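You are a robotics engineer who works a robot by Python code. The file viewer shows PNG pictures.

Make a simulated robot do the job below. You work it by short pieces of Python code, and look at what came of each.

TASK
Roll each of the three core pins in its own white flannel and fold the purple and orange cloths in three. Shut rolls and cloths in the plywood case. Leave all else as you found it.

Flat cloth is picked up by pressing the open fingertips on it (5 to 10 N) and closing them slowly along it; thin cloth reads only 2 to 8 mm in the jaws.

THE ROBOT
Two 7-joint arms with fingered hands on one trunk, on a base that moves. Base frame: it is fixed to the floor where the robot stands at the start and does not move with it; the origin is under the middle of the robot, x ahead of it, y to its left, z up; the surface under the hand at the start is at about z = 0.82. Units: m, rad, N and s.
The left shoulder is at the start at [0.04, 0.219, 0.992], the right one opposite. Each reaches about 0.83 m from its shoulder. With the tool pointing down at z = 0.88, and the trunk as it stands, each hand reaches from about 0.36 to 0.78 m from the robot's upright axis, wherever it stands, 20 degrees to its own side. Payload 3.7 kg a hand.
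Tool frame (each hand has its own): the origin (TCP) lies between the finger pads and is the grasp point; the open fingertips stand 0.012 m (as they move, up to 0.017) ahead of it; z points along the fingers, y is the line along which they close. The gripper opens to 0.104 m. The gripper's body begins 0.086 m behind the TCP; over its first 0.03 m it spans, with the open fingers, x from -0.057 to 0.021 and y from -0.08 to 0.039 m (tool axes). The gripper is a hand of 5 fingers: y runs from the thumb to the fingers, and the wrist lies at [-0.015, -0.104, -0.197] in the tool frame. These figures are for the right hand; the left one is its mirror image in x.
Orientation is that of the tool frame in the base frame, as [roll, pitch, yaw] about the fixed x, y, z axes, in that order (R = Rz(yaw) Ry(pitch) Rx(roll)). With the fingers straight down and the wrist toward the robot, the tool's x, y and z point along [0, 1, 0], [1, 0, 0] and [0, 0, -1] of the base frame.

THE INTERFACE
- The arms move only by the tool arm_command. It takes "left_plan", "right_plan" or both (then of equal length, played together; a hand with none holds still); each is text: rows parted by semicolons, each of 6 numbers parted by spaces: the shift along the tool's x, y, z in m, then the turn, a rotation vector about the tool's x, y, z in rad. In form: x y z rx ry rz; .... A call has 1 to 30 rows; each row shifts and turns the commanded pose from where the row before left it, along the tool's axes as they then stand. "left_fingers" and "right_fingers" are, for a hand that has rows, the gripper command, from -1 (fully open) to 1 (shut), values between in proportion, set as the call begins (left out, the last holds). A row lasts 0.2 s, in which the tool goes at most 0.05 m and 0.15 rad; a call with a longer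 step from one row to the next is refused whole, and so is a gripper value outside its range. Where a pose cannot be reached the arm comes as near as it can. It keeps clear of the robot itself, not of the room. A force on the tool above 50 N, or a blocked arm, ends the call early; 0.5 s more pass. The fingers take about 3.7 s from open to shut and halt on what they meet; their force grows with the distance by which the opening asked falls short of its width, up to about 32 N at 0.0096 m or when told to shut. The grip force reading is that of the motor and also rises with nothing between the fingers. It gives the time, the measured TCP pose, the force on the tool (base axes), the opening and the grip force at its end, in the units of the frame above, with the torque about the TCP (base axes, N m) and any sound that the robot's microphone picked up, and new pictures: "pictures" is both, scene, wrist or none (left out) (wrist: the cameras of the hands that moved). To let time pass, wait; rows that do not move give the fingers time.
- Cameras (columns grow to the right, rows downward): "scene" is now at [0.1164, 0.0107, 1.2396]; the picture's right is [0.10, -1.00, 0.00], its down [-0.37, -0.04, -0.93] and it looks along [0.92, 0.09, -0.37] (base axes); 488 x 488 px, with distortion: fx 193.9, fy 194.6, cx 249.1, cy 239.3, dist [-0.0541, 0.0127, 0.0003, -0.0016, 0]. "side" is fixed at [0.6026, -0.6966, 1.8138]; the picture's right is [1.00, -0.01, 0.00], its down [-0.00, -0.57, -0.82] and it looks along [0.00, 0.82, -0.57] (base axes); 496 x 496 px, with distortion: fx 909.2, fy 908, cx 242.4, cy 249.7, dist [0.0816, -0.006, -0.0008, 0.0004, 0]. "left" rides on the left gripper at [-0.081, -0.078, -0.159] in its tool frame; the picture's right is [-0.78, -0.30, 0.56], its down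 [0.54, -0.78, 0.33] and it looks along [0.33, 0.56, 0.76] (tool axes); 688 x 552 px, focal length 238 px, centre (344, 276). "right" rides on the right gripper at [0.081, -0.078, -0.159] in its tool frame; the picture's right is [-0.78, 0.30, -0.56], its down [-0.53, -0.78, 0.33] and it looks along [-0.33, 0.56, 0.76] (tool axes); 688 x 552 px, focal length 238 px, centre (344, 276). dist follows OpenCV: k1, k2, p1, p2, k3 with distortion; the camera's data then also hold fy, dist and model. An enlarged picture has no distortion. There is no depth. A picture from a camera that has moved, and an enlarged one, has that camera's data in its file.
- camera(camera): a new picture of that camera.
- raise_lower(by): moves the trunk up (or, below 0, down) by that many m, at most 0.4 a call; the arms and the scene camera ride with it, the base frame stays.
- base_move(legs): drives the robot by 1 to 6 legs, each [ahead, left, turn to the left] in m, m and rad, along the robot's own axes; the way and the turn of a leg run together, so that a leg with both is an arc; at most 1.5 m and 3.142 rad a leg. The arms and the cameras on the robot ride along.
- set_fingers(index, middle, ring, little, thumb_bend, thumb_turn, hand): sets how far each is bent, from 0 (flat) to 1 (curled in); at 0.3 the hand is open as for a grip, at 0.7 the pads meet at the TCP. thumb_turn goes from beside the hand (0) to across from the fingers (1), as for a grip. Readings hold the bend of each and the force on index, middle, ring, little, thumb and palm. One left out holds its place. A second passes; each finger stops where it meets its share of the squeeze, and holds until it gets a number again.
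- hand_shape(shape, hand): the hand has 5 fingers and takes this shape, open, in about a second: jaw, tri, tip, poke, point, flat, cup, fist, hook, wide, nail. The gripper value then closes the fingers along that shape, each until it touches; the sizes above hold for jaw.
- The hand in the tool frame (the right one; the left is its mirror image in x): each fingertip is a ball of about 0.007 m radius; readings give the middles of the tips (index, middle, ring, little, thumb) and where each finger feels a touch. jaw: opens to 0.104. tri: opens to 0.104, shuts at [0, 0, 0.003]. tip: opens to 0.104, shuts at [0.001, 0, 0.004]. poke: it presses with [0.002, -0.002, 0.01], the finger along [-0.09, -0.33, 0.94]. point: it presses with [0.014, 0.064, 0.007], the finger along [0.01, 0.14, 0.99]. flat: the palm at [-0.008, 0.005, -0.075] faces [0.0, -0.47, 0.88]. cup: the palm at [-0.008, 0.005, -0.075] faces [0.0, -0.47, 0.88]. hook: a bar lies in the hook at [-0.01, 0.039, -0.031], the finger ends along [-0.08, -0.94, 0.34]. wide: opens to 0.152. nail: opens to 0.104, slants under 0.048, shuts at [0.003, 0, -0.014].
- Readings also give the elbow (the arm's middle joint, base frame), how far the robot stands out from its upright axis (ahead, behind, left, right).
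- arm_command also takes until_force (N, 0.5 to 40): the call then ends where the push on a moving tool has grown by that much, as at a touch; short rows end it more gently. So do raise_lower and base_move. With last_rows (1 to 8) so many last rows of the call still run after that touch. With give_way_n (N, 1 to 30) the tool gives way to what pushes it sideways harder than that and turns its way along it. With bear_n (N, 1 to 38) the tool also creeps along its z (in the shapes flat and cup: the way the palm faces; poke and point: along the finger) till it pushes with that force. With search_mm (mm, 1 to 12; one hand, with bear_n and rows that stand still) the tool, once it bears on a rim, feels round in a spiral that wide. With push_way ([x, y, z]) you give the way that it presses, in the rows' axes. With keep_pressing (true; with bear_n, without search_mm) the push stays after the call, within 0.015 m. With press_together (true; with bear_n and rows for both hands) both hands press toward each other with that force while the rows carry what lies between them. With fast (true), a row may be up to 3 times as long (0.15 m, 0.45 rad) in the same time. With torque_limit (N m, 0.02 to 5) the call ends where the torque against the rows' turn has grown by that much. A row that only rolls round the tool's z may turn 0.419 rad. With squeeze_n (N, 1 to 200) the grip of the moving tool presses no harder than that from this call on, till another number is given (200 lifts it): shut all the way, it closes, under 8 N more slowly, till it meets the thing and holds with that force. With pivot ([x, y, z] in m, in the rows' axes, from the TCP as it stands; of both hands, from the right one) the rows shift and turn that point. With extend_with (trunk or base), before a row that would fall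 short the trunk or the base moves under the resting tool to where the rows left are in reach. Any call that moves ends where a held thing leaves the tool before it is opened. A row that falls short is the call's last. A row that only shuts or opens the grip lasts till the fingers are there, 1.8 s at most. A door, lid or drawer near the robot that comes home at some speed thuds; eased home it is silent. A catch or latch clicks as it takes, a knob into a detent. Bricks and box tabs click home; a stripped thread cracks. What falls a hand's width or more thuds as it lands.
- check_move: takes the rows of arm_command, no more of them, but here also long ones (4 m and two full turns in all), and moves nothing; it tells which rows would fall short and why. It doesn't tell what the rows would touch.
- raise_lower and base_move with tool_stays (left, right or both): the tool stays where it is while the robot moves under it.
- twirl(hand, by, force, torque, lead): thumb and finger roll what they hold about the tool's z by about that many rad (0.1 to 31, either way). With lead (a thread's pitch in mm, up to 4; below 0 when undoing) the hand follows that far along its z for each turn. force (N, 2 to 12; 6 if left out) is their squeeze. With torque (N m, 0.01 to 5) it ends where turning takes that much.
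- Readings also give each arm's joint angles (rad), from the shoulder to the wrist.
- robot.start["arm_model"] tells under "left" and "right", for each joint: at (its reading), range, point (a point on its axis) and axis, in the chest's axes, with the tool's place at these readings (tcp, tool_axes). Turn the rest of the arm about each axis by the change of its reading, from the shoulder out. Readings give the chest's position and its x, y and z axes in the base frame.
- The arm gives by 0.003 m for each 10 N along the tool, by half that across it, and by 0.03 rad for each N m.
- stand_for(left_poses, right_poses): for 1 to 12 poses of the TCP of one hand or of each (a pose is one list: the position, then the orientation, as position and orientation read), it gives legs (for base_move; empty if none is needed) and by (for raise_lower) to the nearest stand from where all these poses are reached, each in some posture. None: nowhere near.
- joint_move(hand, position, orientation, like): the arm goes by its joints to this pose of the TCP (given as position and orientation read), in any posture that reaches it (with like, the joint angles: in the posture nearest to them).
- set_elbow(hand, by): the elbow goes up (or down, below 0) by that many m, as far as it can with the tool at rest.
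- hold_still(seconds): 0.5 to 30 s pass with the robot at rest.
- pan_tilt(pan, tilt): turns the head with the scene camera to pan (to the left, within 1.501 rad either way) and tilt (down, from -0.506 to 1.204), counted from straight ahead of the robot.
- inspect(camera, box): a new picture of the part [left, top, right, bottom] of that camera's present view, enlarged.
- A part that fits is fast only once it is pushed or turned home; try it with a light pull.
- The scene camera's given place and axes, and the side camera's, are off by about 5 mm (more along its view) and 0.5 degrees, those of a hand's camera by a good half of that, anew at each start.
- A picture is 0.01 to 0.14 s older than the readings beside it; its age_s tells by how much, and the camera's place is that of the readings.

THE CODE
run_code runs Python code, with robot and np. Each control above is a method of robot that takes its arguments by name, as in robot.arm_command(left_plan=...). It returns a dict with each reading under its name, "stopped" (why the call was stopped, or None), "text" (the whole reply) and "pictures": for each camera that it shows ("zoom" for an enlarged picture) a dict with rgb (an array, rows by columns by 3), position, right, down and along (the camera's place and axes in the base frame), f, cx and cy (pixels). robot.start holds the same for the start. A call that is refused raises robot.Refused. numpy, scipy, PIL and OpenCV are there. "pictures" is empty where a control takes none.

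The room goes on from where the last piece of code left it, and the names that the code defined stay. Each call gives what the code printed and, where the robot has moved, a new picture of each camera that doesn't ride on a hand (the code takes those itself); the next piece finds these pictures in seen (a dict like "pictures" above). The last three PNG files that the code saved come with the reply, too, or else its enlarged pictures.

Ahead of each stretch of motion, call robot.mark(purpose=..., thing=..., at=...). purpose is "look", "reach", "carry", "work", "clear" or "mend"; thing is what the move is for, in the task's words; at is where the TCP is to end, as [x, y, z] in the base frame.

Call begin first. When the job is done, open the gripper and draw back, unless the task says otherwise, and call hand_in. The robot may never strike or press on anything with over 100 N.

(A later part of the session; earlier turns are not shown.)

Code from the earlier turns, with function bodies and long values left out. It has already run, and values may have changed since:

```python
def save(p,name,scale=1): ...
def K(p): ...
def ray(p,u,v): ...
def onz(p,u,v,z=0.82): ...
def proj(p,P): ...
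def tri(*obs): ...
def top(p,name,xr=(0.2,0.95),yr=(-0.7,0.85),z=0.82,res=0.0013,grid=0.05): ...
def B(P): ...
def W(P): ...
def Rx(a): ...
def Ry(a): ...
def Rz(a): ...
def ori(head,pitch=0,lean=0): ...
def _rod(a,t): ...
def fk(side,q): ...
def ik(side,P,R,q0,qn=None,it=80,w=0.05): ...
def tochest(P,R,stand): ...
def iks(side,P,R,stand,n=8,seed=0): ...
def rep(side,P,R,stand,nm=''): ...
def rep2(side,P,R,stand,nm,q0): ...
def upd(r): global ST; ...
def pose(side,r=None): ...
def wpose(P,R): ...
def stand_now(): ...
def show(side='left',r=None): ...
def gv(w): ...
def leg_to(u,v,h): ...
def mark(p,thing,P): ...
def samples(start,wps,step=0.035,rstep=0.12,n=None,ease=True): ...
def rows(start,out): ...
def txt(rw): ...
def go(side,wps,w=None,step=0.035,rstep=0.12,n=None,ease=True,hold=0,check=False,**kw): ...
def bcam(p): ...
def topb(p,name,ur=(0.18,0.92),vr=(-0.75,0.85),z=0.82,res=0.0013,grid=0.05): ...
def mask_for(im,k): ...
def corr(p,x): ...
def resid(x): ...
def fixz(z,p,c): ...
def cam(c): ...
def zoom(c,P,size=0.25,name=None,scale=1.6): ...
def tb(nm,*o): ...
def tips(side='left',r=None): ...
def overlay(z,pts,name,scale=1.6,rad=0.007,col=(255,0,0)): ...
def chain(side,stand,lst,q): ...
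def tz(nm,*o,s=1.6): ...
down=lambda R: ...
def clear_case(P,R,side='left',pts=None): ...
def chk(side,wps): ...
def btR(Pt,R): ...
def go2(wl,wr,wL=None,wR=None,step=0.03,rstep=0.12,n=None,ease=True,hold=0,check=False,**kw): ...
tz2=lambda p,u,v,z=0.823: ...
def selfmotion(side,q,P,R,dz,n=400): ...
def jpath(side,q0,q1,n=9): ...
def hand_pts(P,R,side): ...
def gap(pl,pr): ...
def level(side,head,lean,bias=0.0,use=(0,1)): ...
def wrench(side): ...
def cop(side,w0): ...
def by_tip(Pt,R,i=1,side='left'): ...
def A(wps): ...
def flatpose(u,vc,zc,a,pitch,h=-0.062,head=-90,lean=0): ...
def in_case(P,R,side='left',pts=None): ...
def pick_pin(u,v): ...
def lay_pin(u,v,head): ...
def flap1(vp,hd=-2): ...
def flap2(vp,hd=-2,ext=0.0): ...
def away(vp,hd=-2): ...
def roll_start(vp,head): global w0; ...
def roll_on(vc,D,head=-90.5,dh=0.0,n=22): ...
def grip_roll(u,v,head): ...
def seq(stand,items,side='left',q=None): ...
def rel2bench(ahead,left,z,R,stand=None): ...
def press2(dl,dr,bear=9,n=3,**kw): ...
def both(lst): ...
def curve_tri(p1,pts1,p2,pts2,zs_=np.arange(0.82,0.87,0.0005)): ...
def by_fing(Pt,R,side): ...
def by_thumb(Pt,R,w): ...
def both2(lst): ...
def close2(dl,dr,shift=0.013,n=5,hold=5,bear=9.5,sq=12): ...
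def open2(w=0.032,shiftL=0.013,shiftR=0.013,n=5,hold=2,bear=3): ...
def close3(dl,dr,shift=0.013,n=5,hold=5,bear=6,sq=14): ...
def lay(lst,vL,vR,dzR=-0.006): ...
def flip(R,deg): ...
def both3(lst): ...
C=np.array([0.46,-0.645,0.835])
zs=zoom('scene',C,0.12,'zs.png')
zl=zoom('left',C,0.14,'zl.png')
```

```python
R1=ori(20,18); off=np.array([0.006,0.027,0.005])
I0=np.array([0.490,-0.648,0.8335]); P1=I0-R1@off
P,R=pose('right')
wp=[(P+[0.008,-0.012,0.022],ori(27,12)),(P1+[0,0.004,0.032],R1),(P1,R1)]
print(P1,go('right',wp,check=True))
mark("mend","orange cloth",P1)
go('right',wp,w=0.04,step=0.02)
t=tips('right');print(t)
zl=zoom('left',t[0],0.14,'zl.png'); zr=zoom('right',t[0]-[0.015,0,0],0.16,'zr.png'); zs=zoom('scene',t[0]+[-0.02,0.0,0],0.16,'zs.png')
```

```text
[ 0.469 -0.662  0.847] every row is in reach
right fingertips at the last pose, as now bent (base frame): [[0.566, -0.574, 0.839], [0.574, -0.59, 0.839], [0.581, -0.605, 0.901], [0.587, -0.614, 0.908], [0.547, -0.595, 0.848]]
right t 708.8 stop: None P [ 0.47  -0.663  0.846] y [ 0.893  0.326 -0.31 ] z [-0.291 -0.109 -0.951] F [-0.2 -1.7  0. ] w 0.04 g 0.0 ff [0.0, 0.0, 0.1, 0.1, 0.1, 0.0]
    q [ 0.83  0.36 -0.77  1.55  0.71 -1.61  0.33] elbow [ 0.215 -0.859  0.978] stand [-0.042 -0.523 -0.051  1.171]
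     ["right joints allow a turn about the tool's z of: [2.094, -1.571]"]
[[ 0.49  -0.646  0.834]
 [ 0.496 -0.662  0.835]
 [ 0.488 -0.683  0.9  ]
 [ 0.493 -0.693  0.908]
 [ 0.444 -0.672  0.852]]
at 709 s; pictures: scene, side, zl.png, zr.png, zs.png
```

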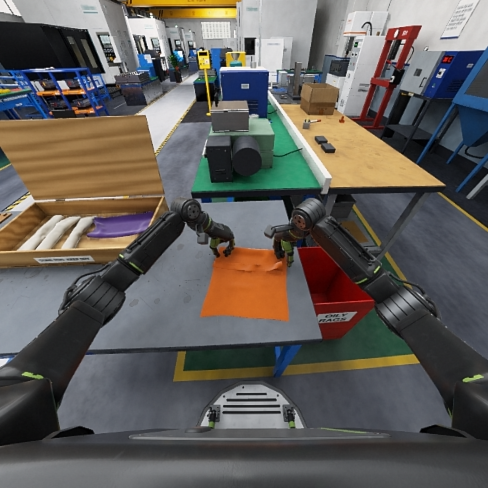

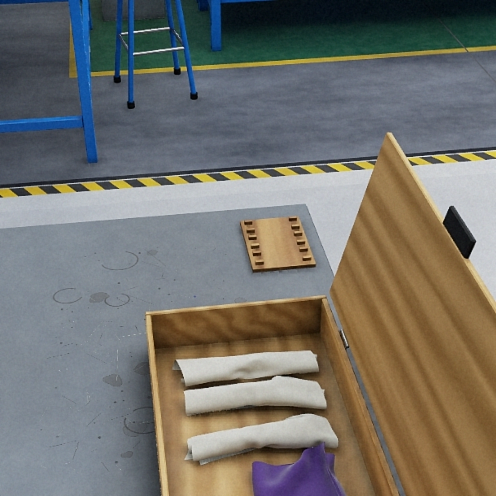

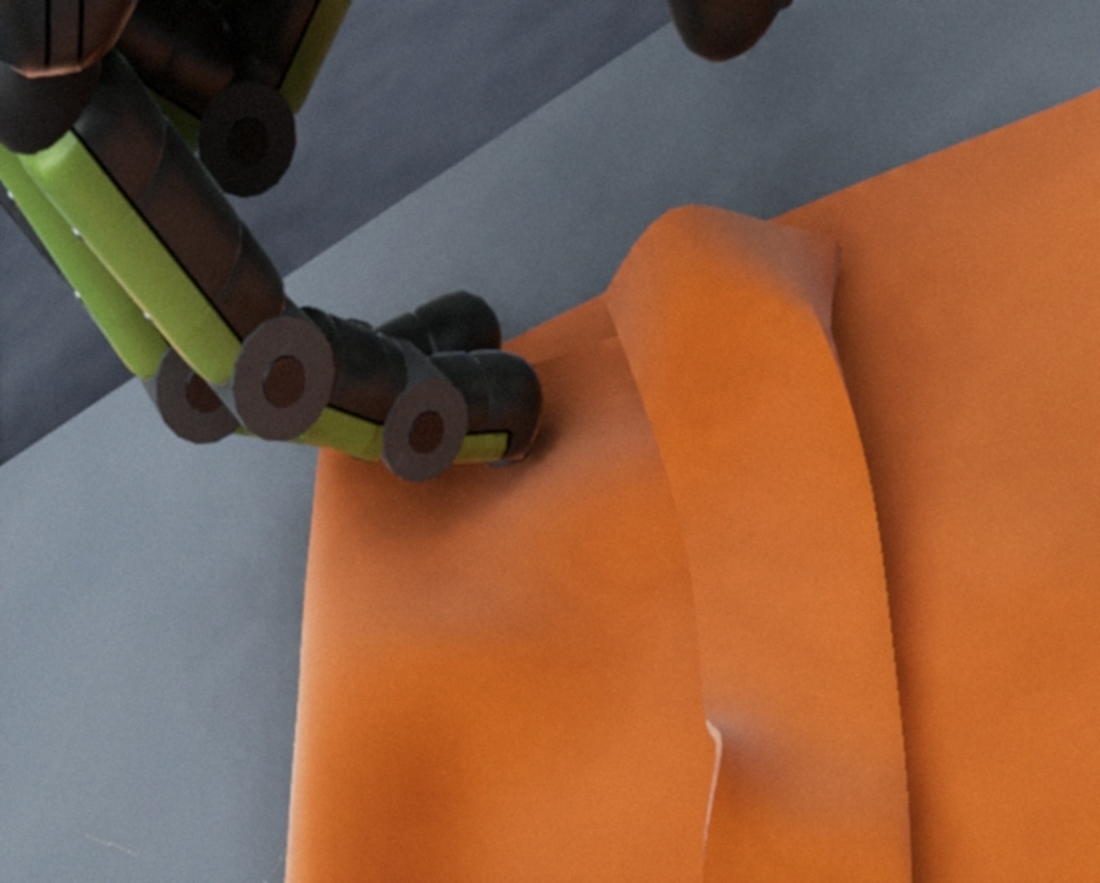

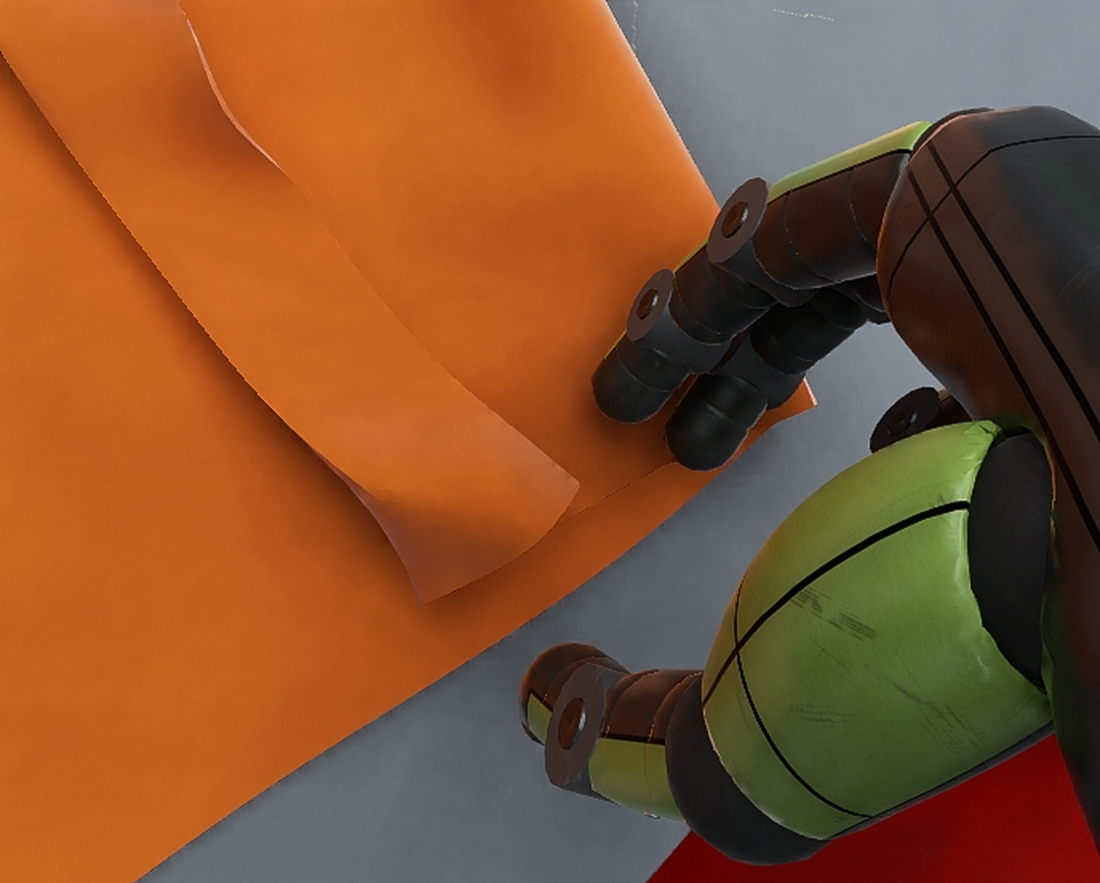

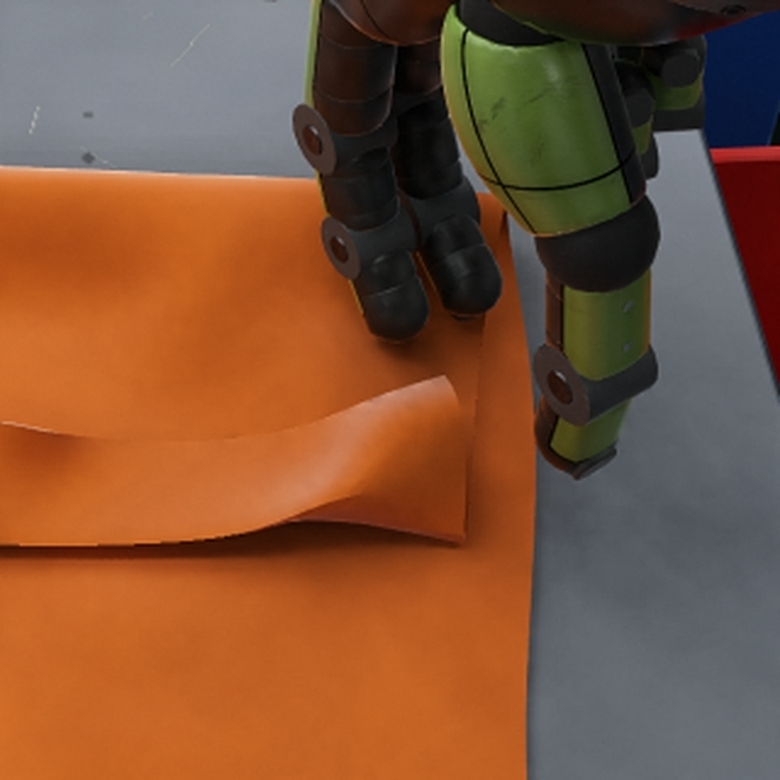

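```python
tz('corner r-s',(zr,580,485),(zs,445,377))
tz('corner r-l a',(zr,580,485),(zl,607,295))
tz('corner r-l b',(zr,580,485),(zl,690,207))
tz('idx r-s',(zr,627,388),(zs,396,311))
tz('idx r-l',(zr,627,388),(zl,490,400))
tz('fold r-s',(zr,425,603),(zs,465,545))
tz('fold r-l',(zr,425,603),(zl,838,245))
tz('kink r-l',(zr,235,122),(zl,718,735))
```

```text
corner r-s [ 0.475 -0.657  0.833] [0.0012, 0.0012]
corner r-l a [ 0.473 -0.652  0.847] [0.0021, 0.0021]
corner r-l b [ 0.464 -0.648  0.857] [0.0041, 0.0041]
idx r-s [ 0.494 -0.65   0.83 ] [0.0012, 0.0012]
idx r-l [ 0.491 -0.645  0.846] [0.0032, 0.0032]
fold r-s [ 0.442 -0.657  0.82 ] [0.0011, 0.0011]
fold r-l [ 0.442 -0.651  0.836] [0.0018, 0.0018]
kink r-l [ 0.466 -0.572  0.844] [0.0019, 0.0019]
at 709 s; pictures: none, as the robot has not moved
```

```python
P,R=pose('right'); off=R.T@(tips('right')[0]-P); print(off)
def idxwp(lst): return [(np.array(p)-ori(h,pt)@off,ori(h,pt)) for p,h,pt in lst]
wp=idxwp([((0.483,-0.652,0.8315),20,18),((0.466,-0.653,0.831),20,18),((0.452,-0.650,0.835),18,14)])
mark("mend","orange cloth",wp[-1][0])
go('right',wp,n=6)
t=tips('right');print(t)
zl=zoom('left',t[0],0.16,'zl.png'); zr=zoom('right',t[0]-[0.0,0,0],0.16,'zr.png'); zs=zoom('scene',t[0]+[0,0.02,0],0.2,'zs.png')
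```

```text
[0.009 0.027 0.004]
right t 710.5 stop: None P [ 0.431 -0.666  0.846] y [ 0.924  0.298 -0.24 ] z [-0.23  -0.071 -0.971] F [-0.1 -1.4  0. ] w 0.04 g 0.1 ff [0.1, 0.0, 0.0, 0.0, 0.0, 0.0]
    q [ 0.7   0.45 -0.74  1.8   0.66 -1.62  0.45] elbow [ 0.181 -0.884  0.959] stand [-0.042 -0.523 -0.051  1.171]
     ["right joints allow a turn about the tool's z of: [2.793, -2.269]"]
[[ 0.452 -0.65   0.835]
 [ 0.457 -0.666  0.836]
 [ 0.445 -0.688  0.9  ]
 [ 0.448 -0.699  0.908]
 [ 0.404 -0.674  0.849]]
at 710 s; pictures: scene, side, zl.png, zr.png, zs.png
```

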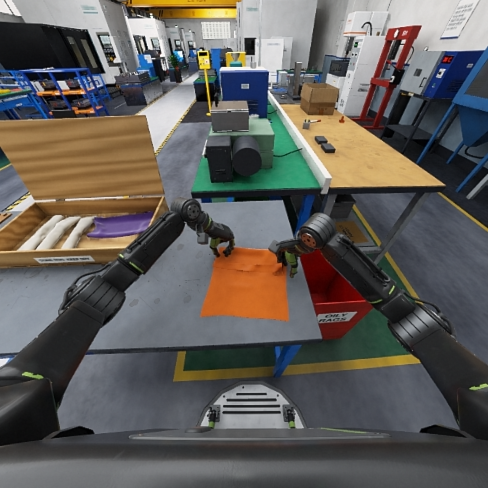

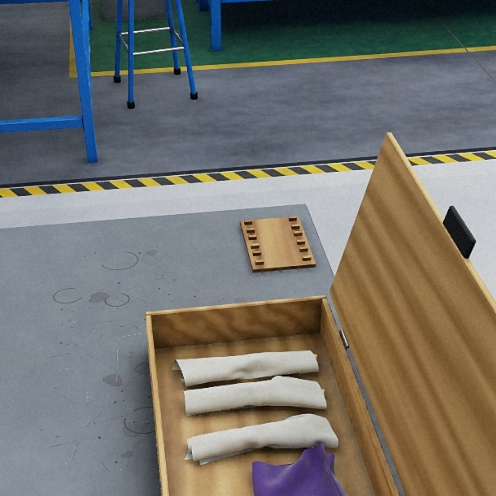

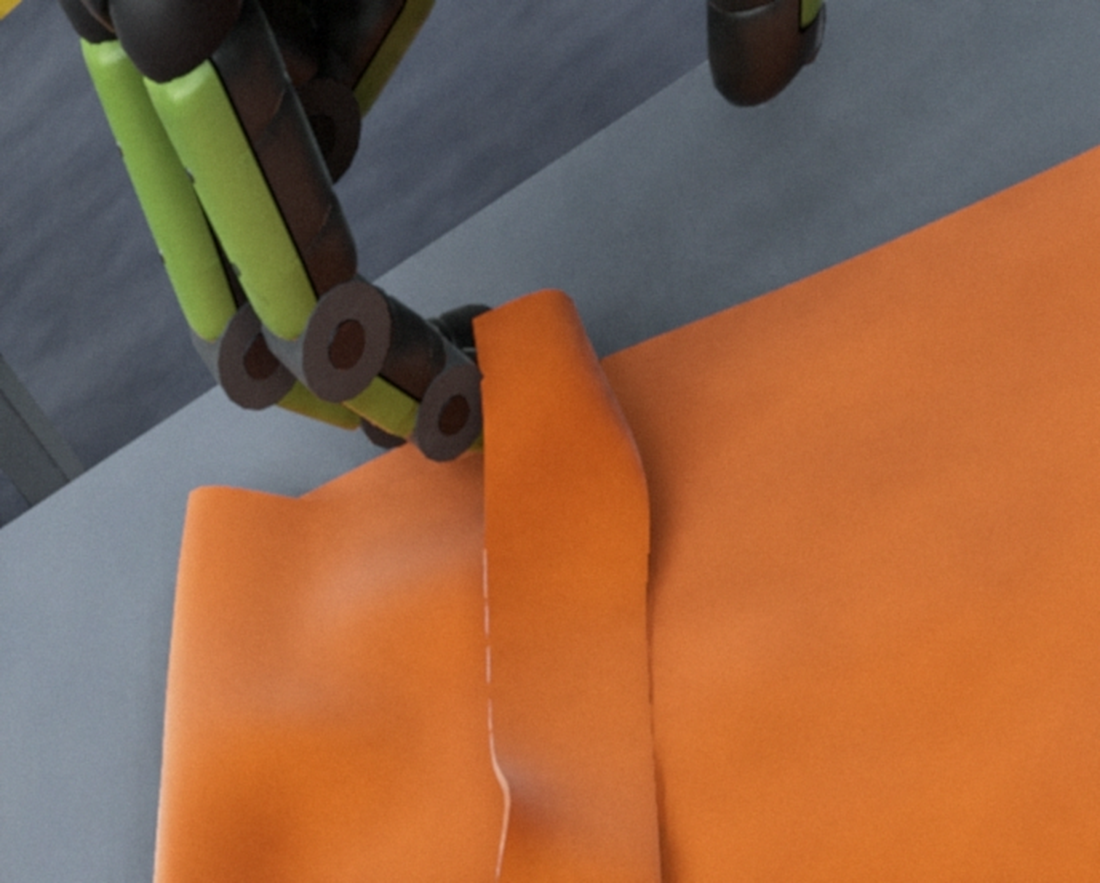

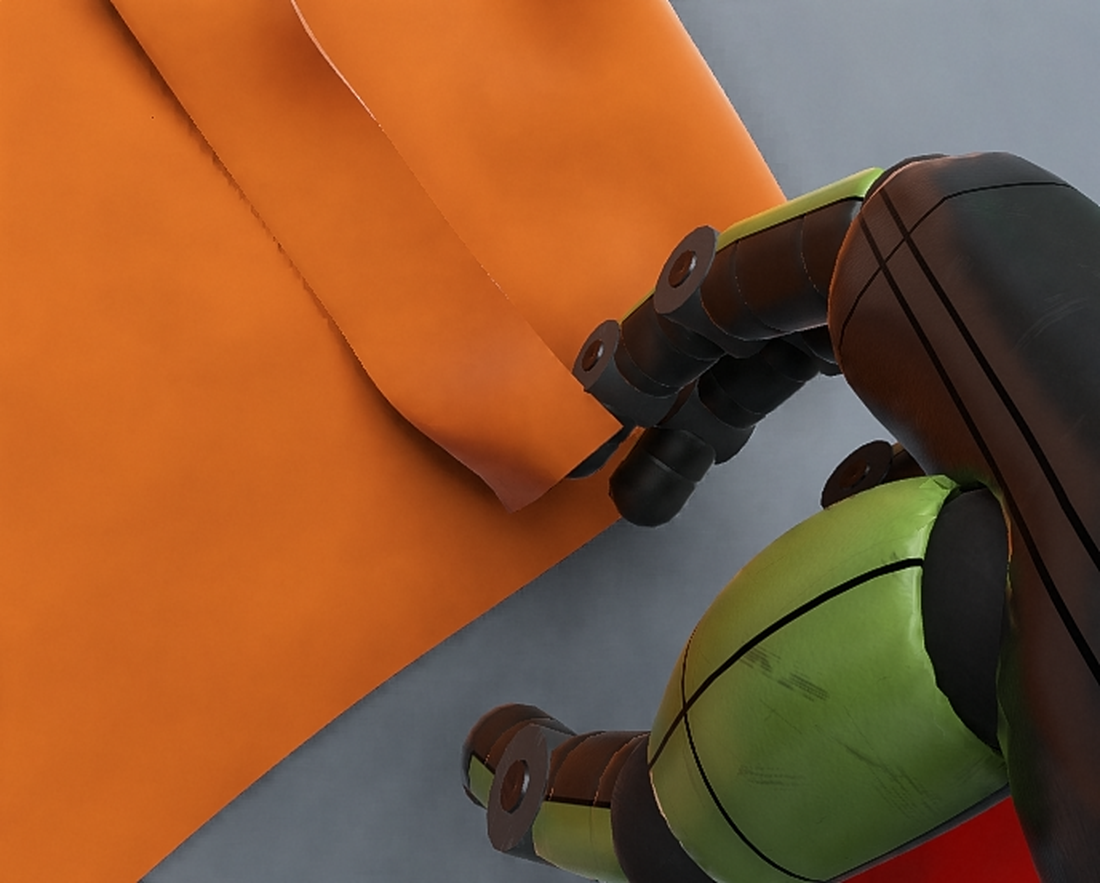

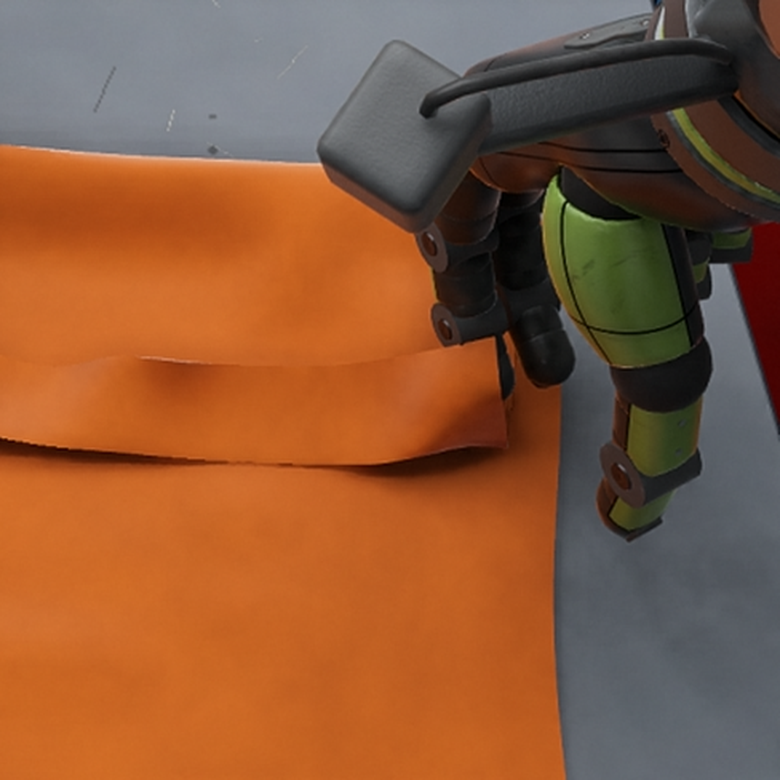

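```python
wp=idxwp([((0.445,-0.641,0.837),16,9),((0.434,-0.630,0.840),14,3),((0.421,-0.620,0.840),12,0)])
mark("mend","orange cloth",wp[-1][0])
go('right',wp,n=6)
t=tips('right');print(t)
zl=zoom('left',t[0]+[0.02,0.02,0],0.22,'zl.png'); zr=zoom('right',t[0]+[0.02,0.03,0],0.25,'zr.png'); zs=zoom('scene',t[0]+[0.02,0.06,0],0.32,'zs.png')
```

```text
right t 712.2 stop: None P [ 0.396 -0.633  0.845] y [ 0.977  0.212 -0.004] z [-0.004  0.001 -1.   ] F [ 0.1 -0.1  0.2] w 0.04 g 0.0 ff [0.0, 0.1, 0.1, 0.1, 0.0, 0.0]
    q [ 0.52  0.48 -0.79  2.09  0.35 -1.54  0.69] elbow [ 0.137 -0.888  0.928] stand [-0.042 -0.523 -0.051  1.171]
     ["right joints allow a turn about the tool's z of: [0.698, -3.84]"]
[[ 0.421 -0.619  0.84 ]
 [ 0.424 -0.636  0.841]
 [ 0.395 -0.659  0.899]
 [ 0.395 -0.671  0.907]
 [ 0.368 -0.639  0.842]]
at 712 s; pictures: scene, side, zl.png, zr.png, zs.png
```

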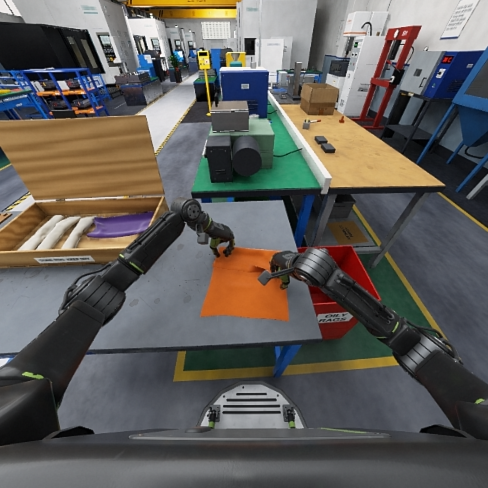

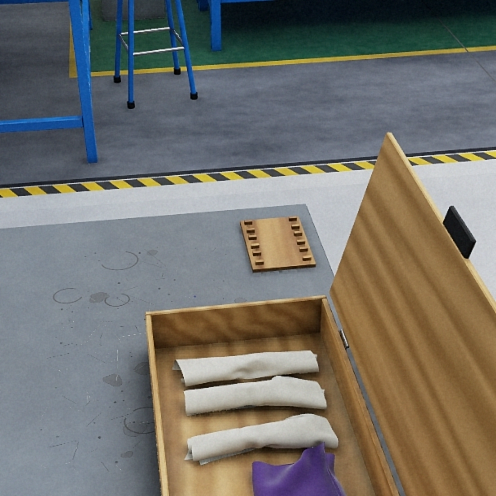

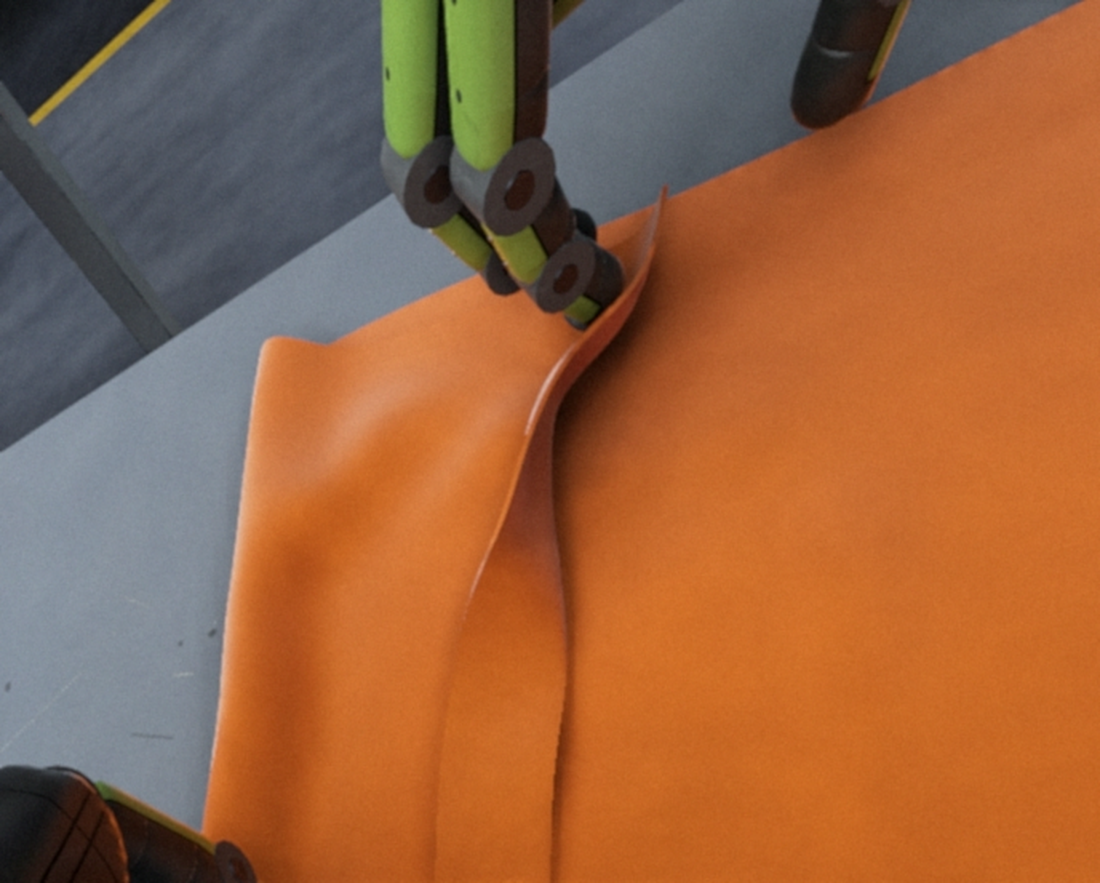

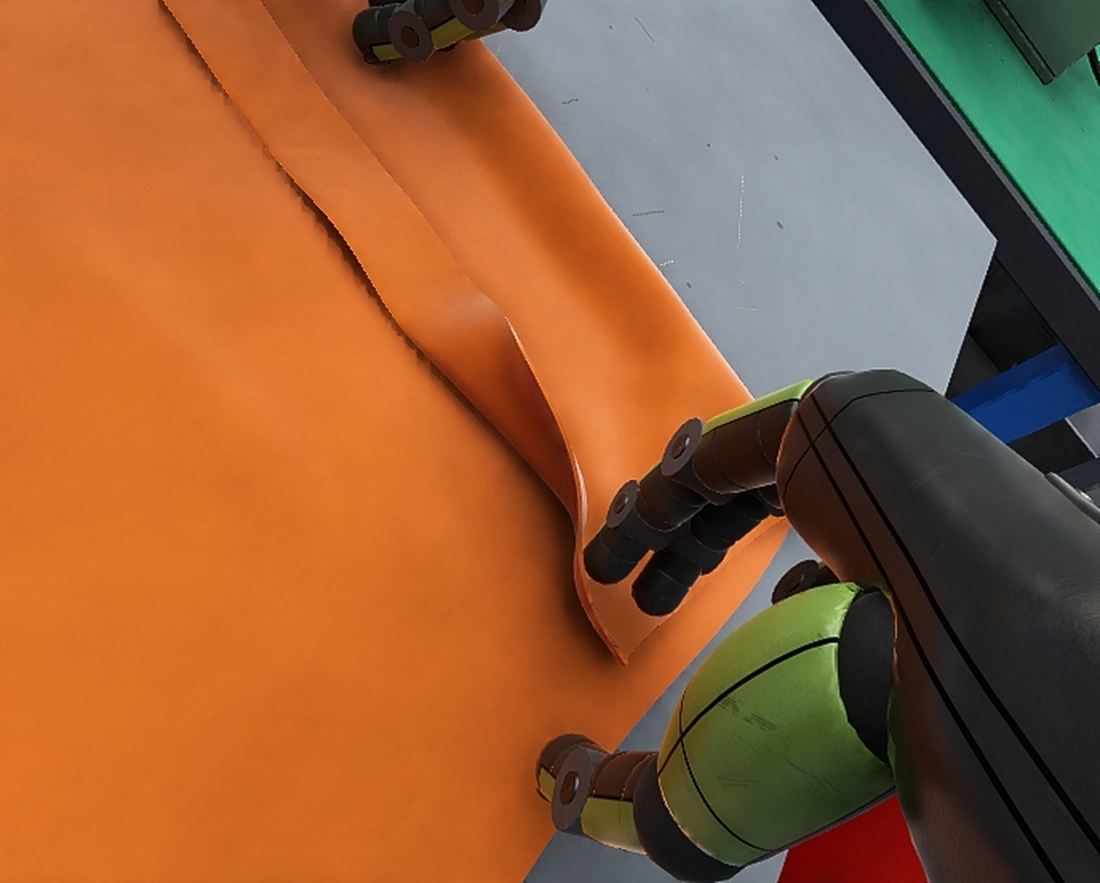

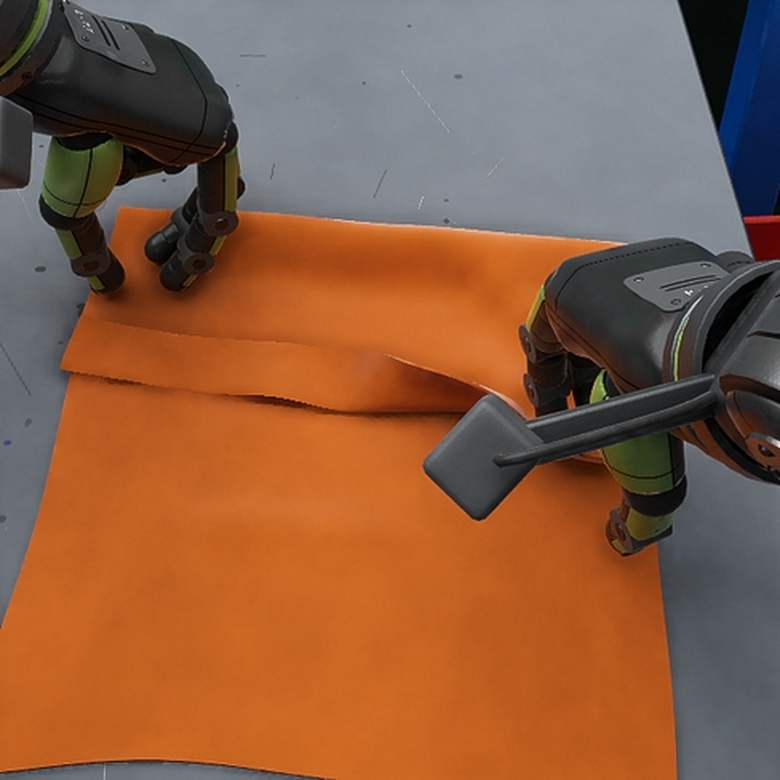

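```python
wp=idxwp([((0.421,-0.595,0.838),10,0),((0.429,-0.560,0.837),8,0),((0.437,-0.525,0.837),6,0)])
print([gap(pose('left'),w) for w in wp], go('right',wp,check=True)[:60])
mark("mend","orange cloth",wp[-1][0])
go('right',wp,n=9)
t=tips('right');print(t)
zl=zoom('left',np.array([0.46,-0.54,0.83]),0.3,'zl.png'); zr=zoom('right',np.array([0.46,-0.52,0.83]),0.3,'zr.png'); zs=zoom('scene',np.array([0.44,-0.54,0.83]),0.36,'zs.png')
```

```text
[(0.113, 3, 3), (0.083, 3, 3), (0.059, 3, 3)] every row is in reach
right fingertips at the last pose, as 
right t 715.3 stop: None P [ 0.411 -0.537  0.842] y [0.994 0.106 0.   ] z [ 0.001 -0.004 -1.   ] F [ 0.1 -0.2  0.4] w 0.04 g 0.1 ff [0.0, 0.0, 0.0, 0.1, 0.0, 0.0]
    q [ 0.6   0.17 -0.94  1.89  0.12 -1.65  0.84] elbow [ 0.175 -0.795  0.918] stand [-0.042 -0.523 -0.051  1.17 ]
     ["right joints allow a turn about the tool's z of: [0.698, -3.84]"]
[[ 0.437 -0.526  0.837]
 [ 0.439 -0.543  0.838]
 [ 0.407 -0.562  0.896]
 [ 0.406 -0.574  0.904]
 [ 0.383 -0.54   0.839]]
at 715 s; pictures: scene, side, zl.png, zr.png, zs.png
```

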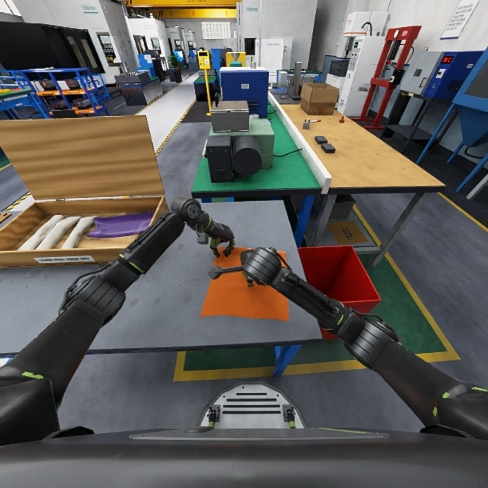

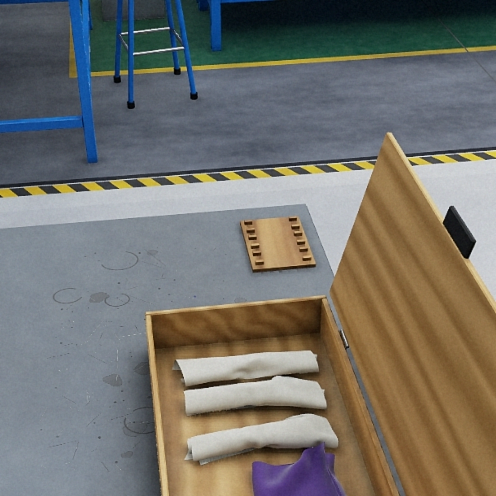

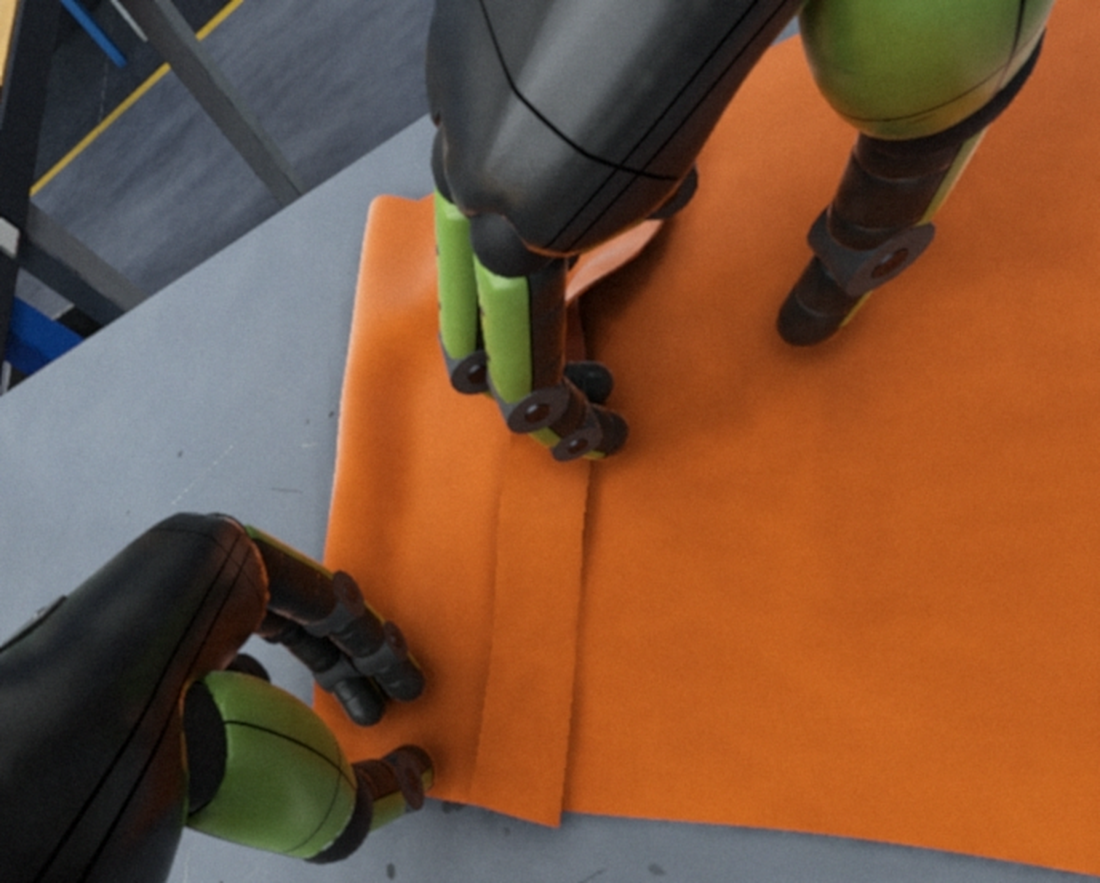

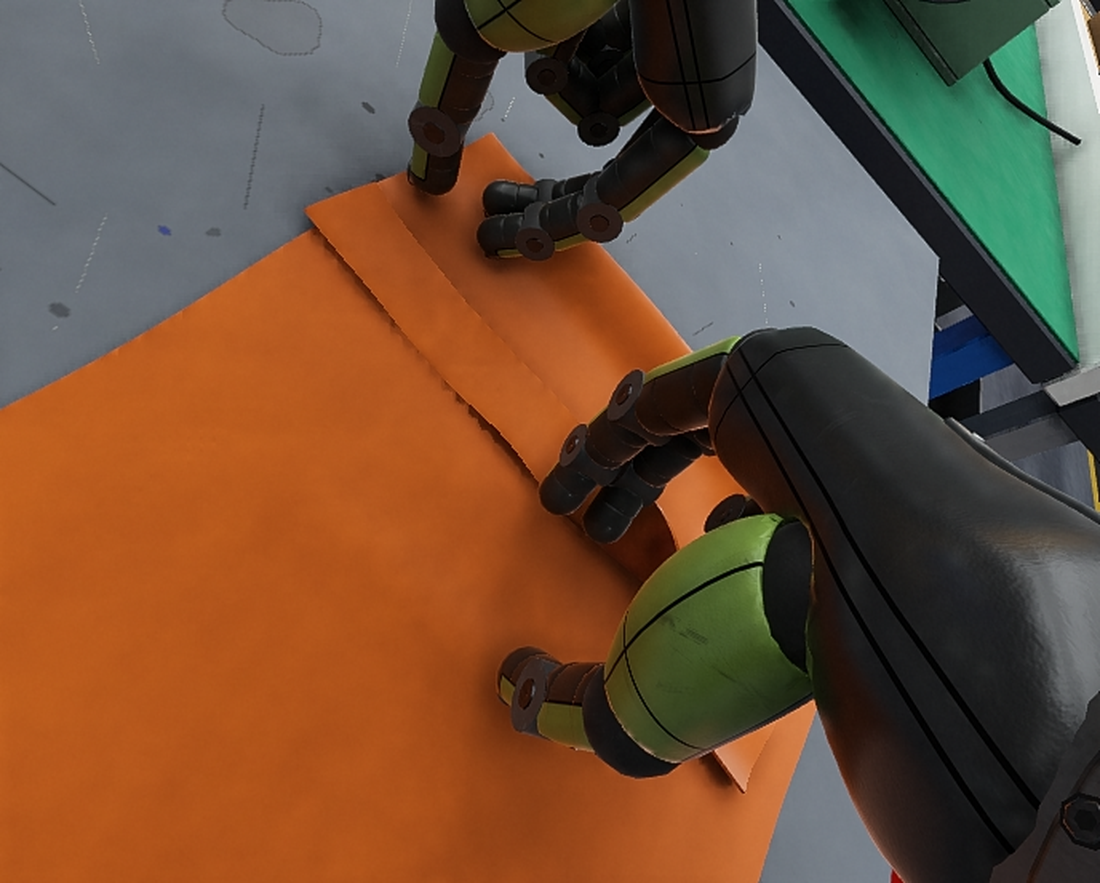

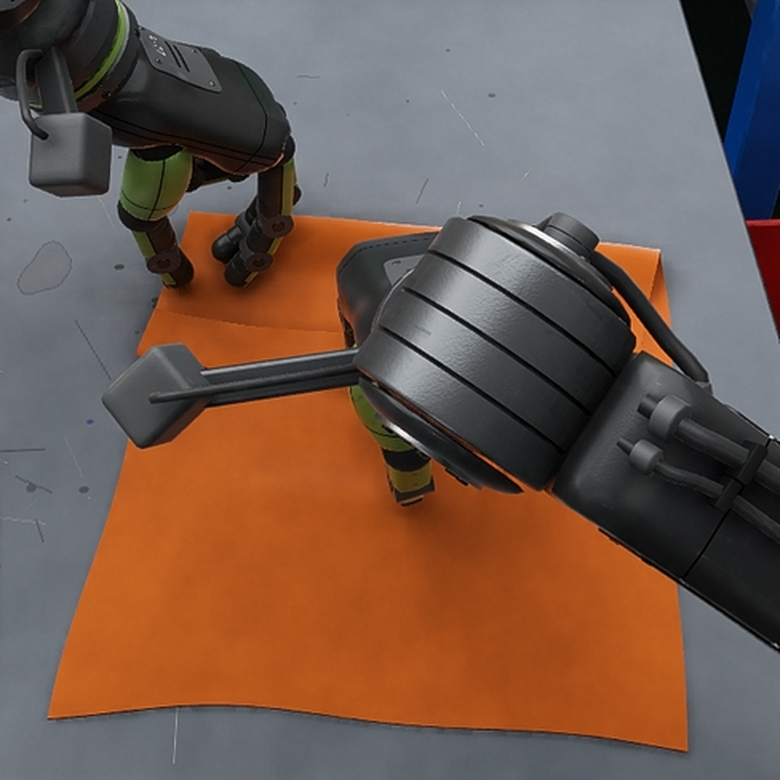

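```python
C=np.array([0.485,-0.445,0.826])
zl=zoom('left',C,0.07,'zl.png'); zr=zoom('right',C,0.08,'zr.png'); zl2=zoom('left',np.array([0.45,-0.58,0.835]),0.1,'zl2.png')
```

```text
at 715 s; pictures: zl.png, zr.png, zl2.png
```

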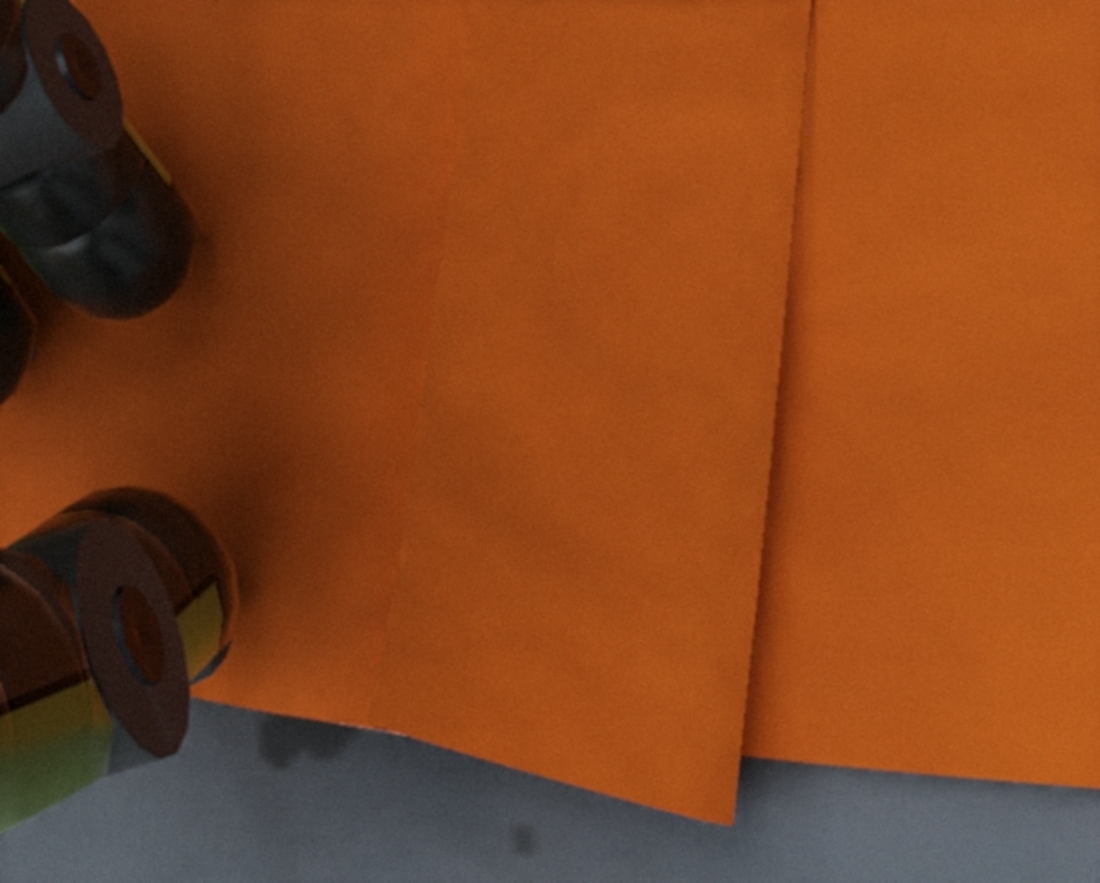

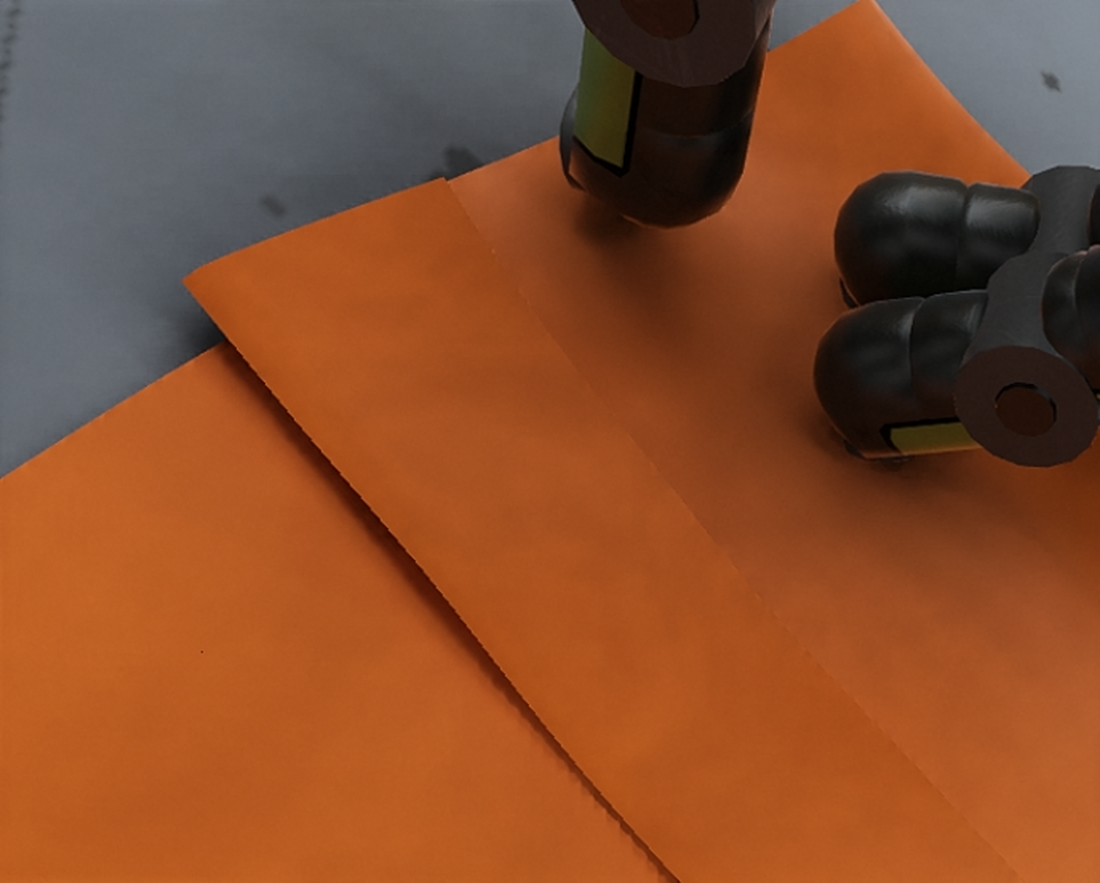

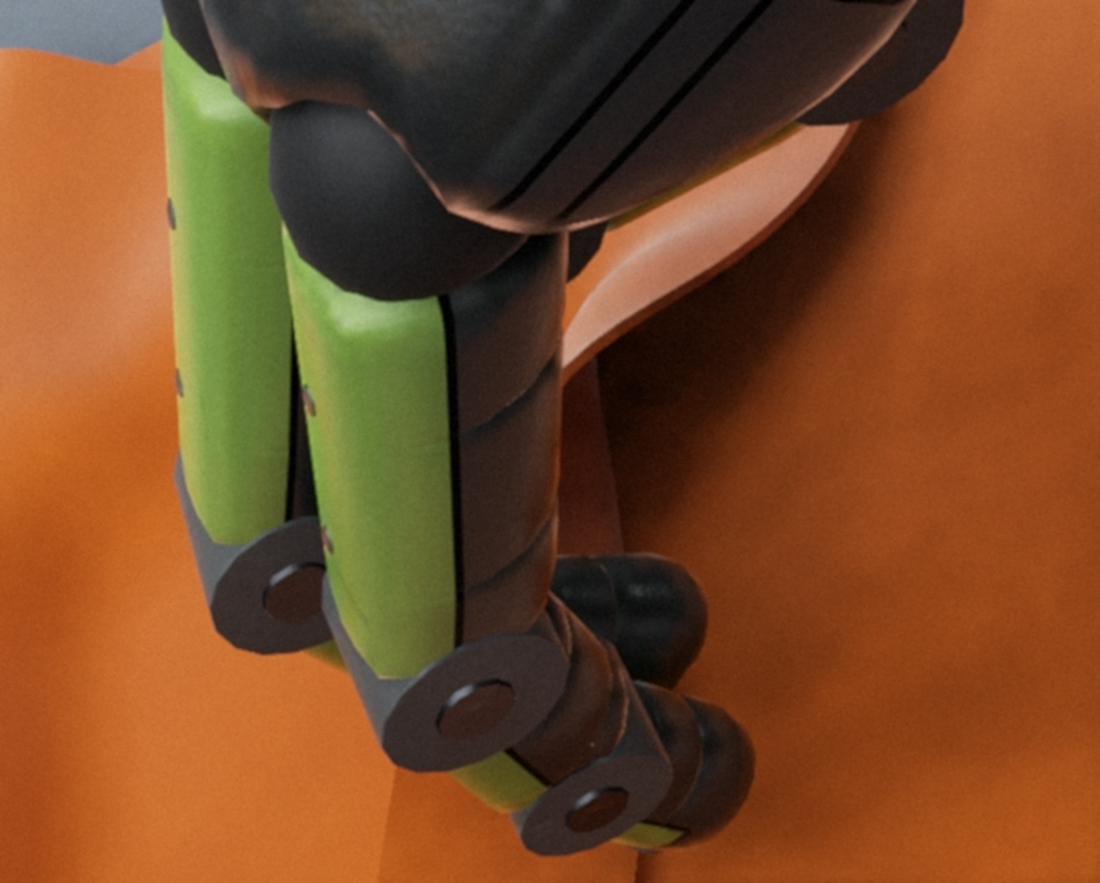

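```python
wp=idxwp([((0.440,-0.535,0.860),8,2),((0.452,-0.585,0.866),10,5),((0.452,-0.612,0.852),10,5),((0.449,-0.612,0.833),10,5)])
mark("mend","orange cloth",wp[-1][0])
go('right',wp,step=0.022)
t=tips('right');print(t)
zl=zoom('left',np.array([0.45,-0.58,0.83]),0.16,'zl.png'); zr=zoom('right',np.array([0.455,-0.54,0.83]),0.22,'zr.png'); zs=zoom('scene',np.array([0.45,-0.54,0.83]),0.3,'zs.png')
```

```text
right t 717.7 stop: None P [ 0.424 -0.626  0.839] y [ 0.982  0.166 -0.085] z [-0.085 -0.009 -0.996] F [-0.2 -0.4  0.4] w 0.04 g 0.1 ff [0.0, 0.0, 0.0, 0.1, 0.0, 0.1]
    q [ 0.63  0.41 -0.83  1.92  0.41 -1.57  0.7 ] elbow [ 0.168 -0.87   0.94 ] stand [-0.042 -0.523 -0.051  1.171]
     ["right joints allow a turn about the tool's z of: [0.698, -3.491]"]
[[ 0.449 -0.613  0.833]
 [ 0.451 -0.63   0.833]
 [ 0.426 -0.651  0.894]
 [ 0.427 -0.663  0.902]
 [ 0.396 -0.63   0.838]]
at 718 s; pictures: scene, side, zl.png, zr.png, zs.png
```

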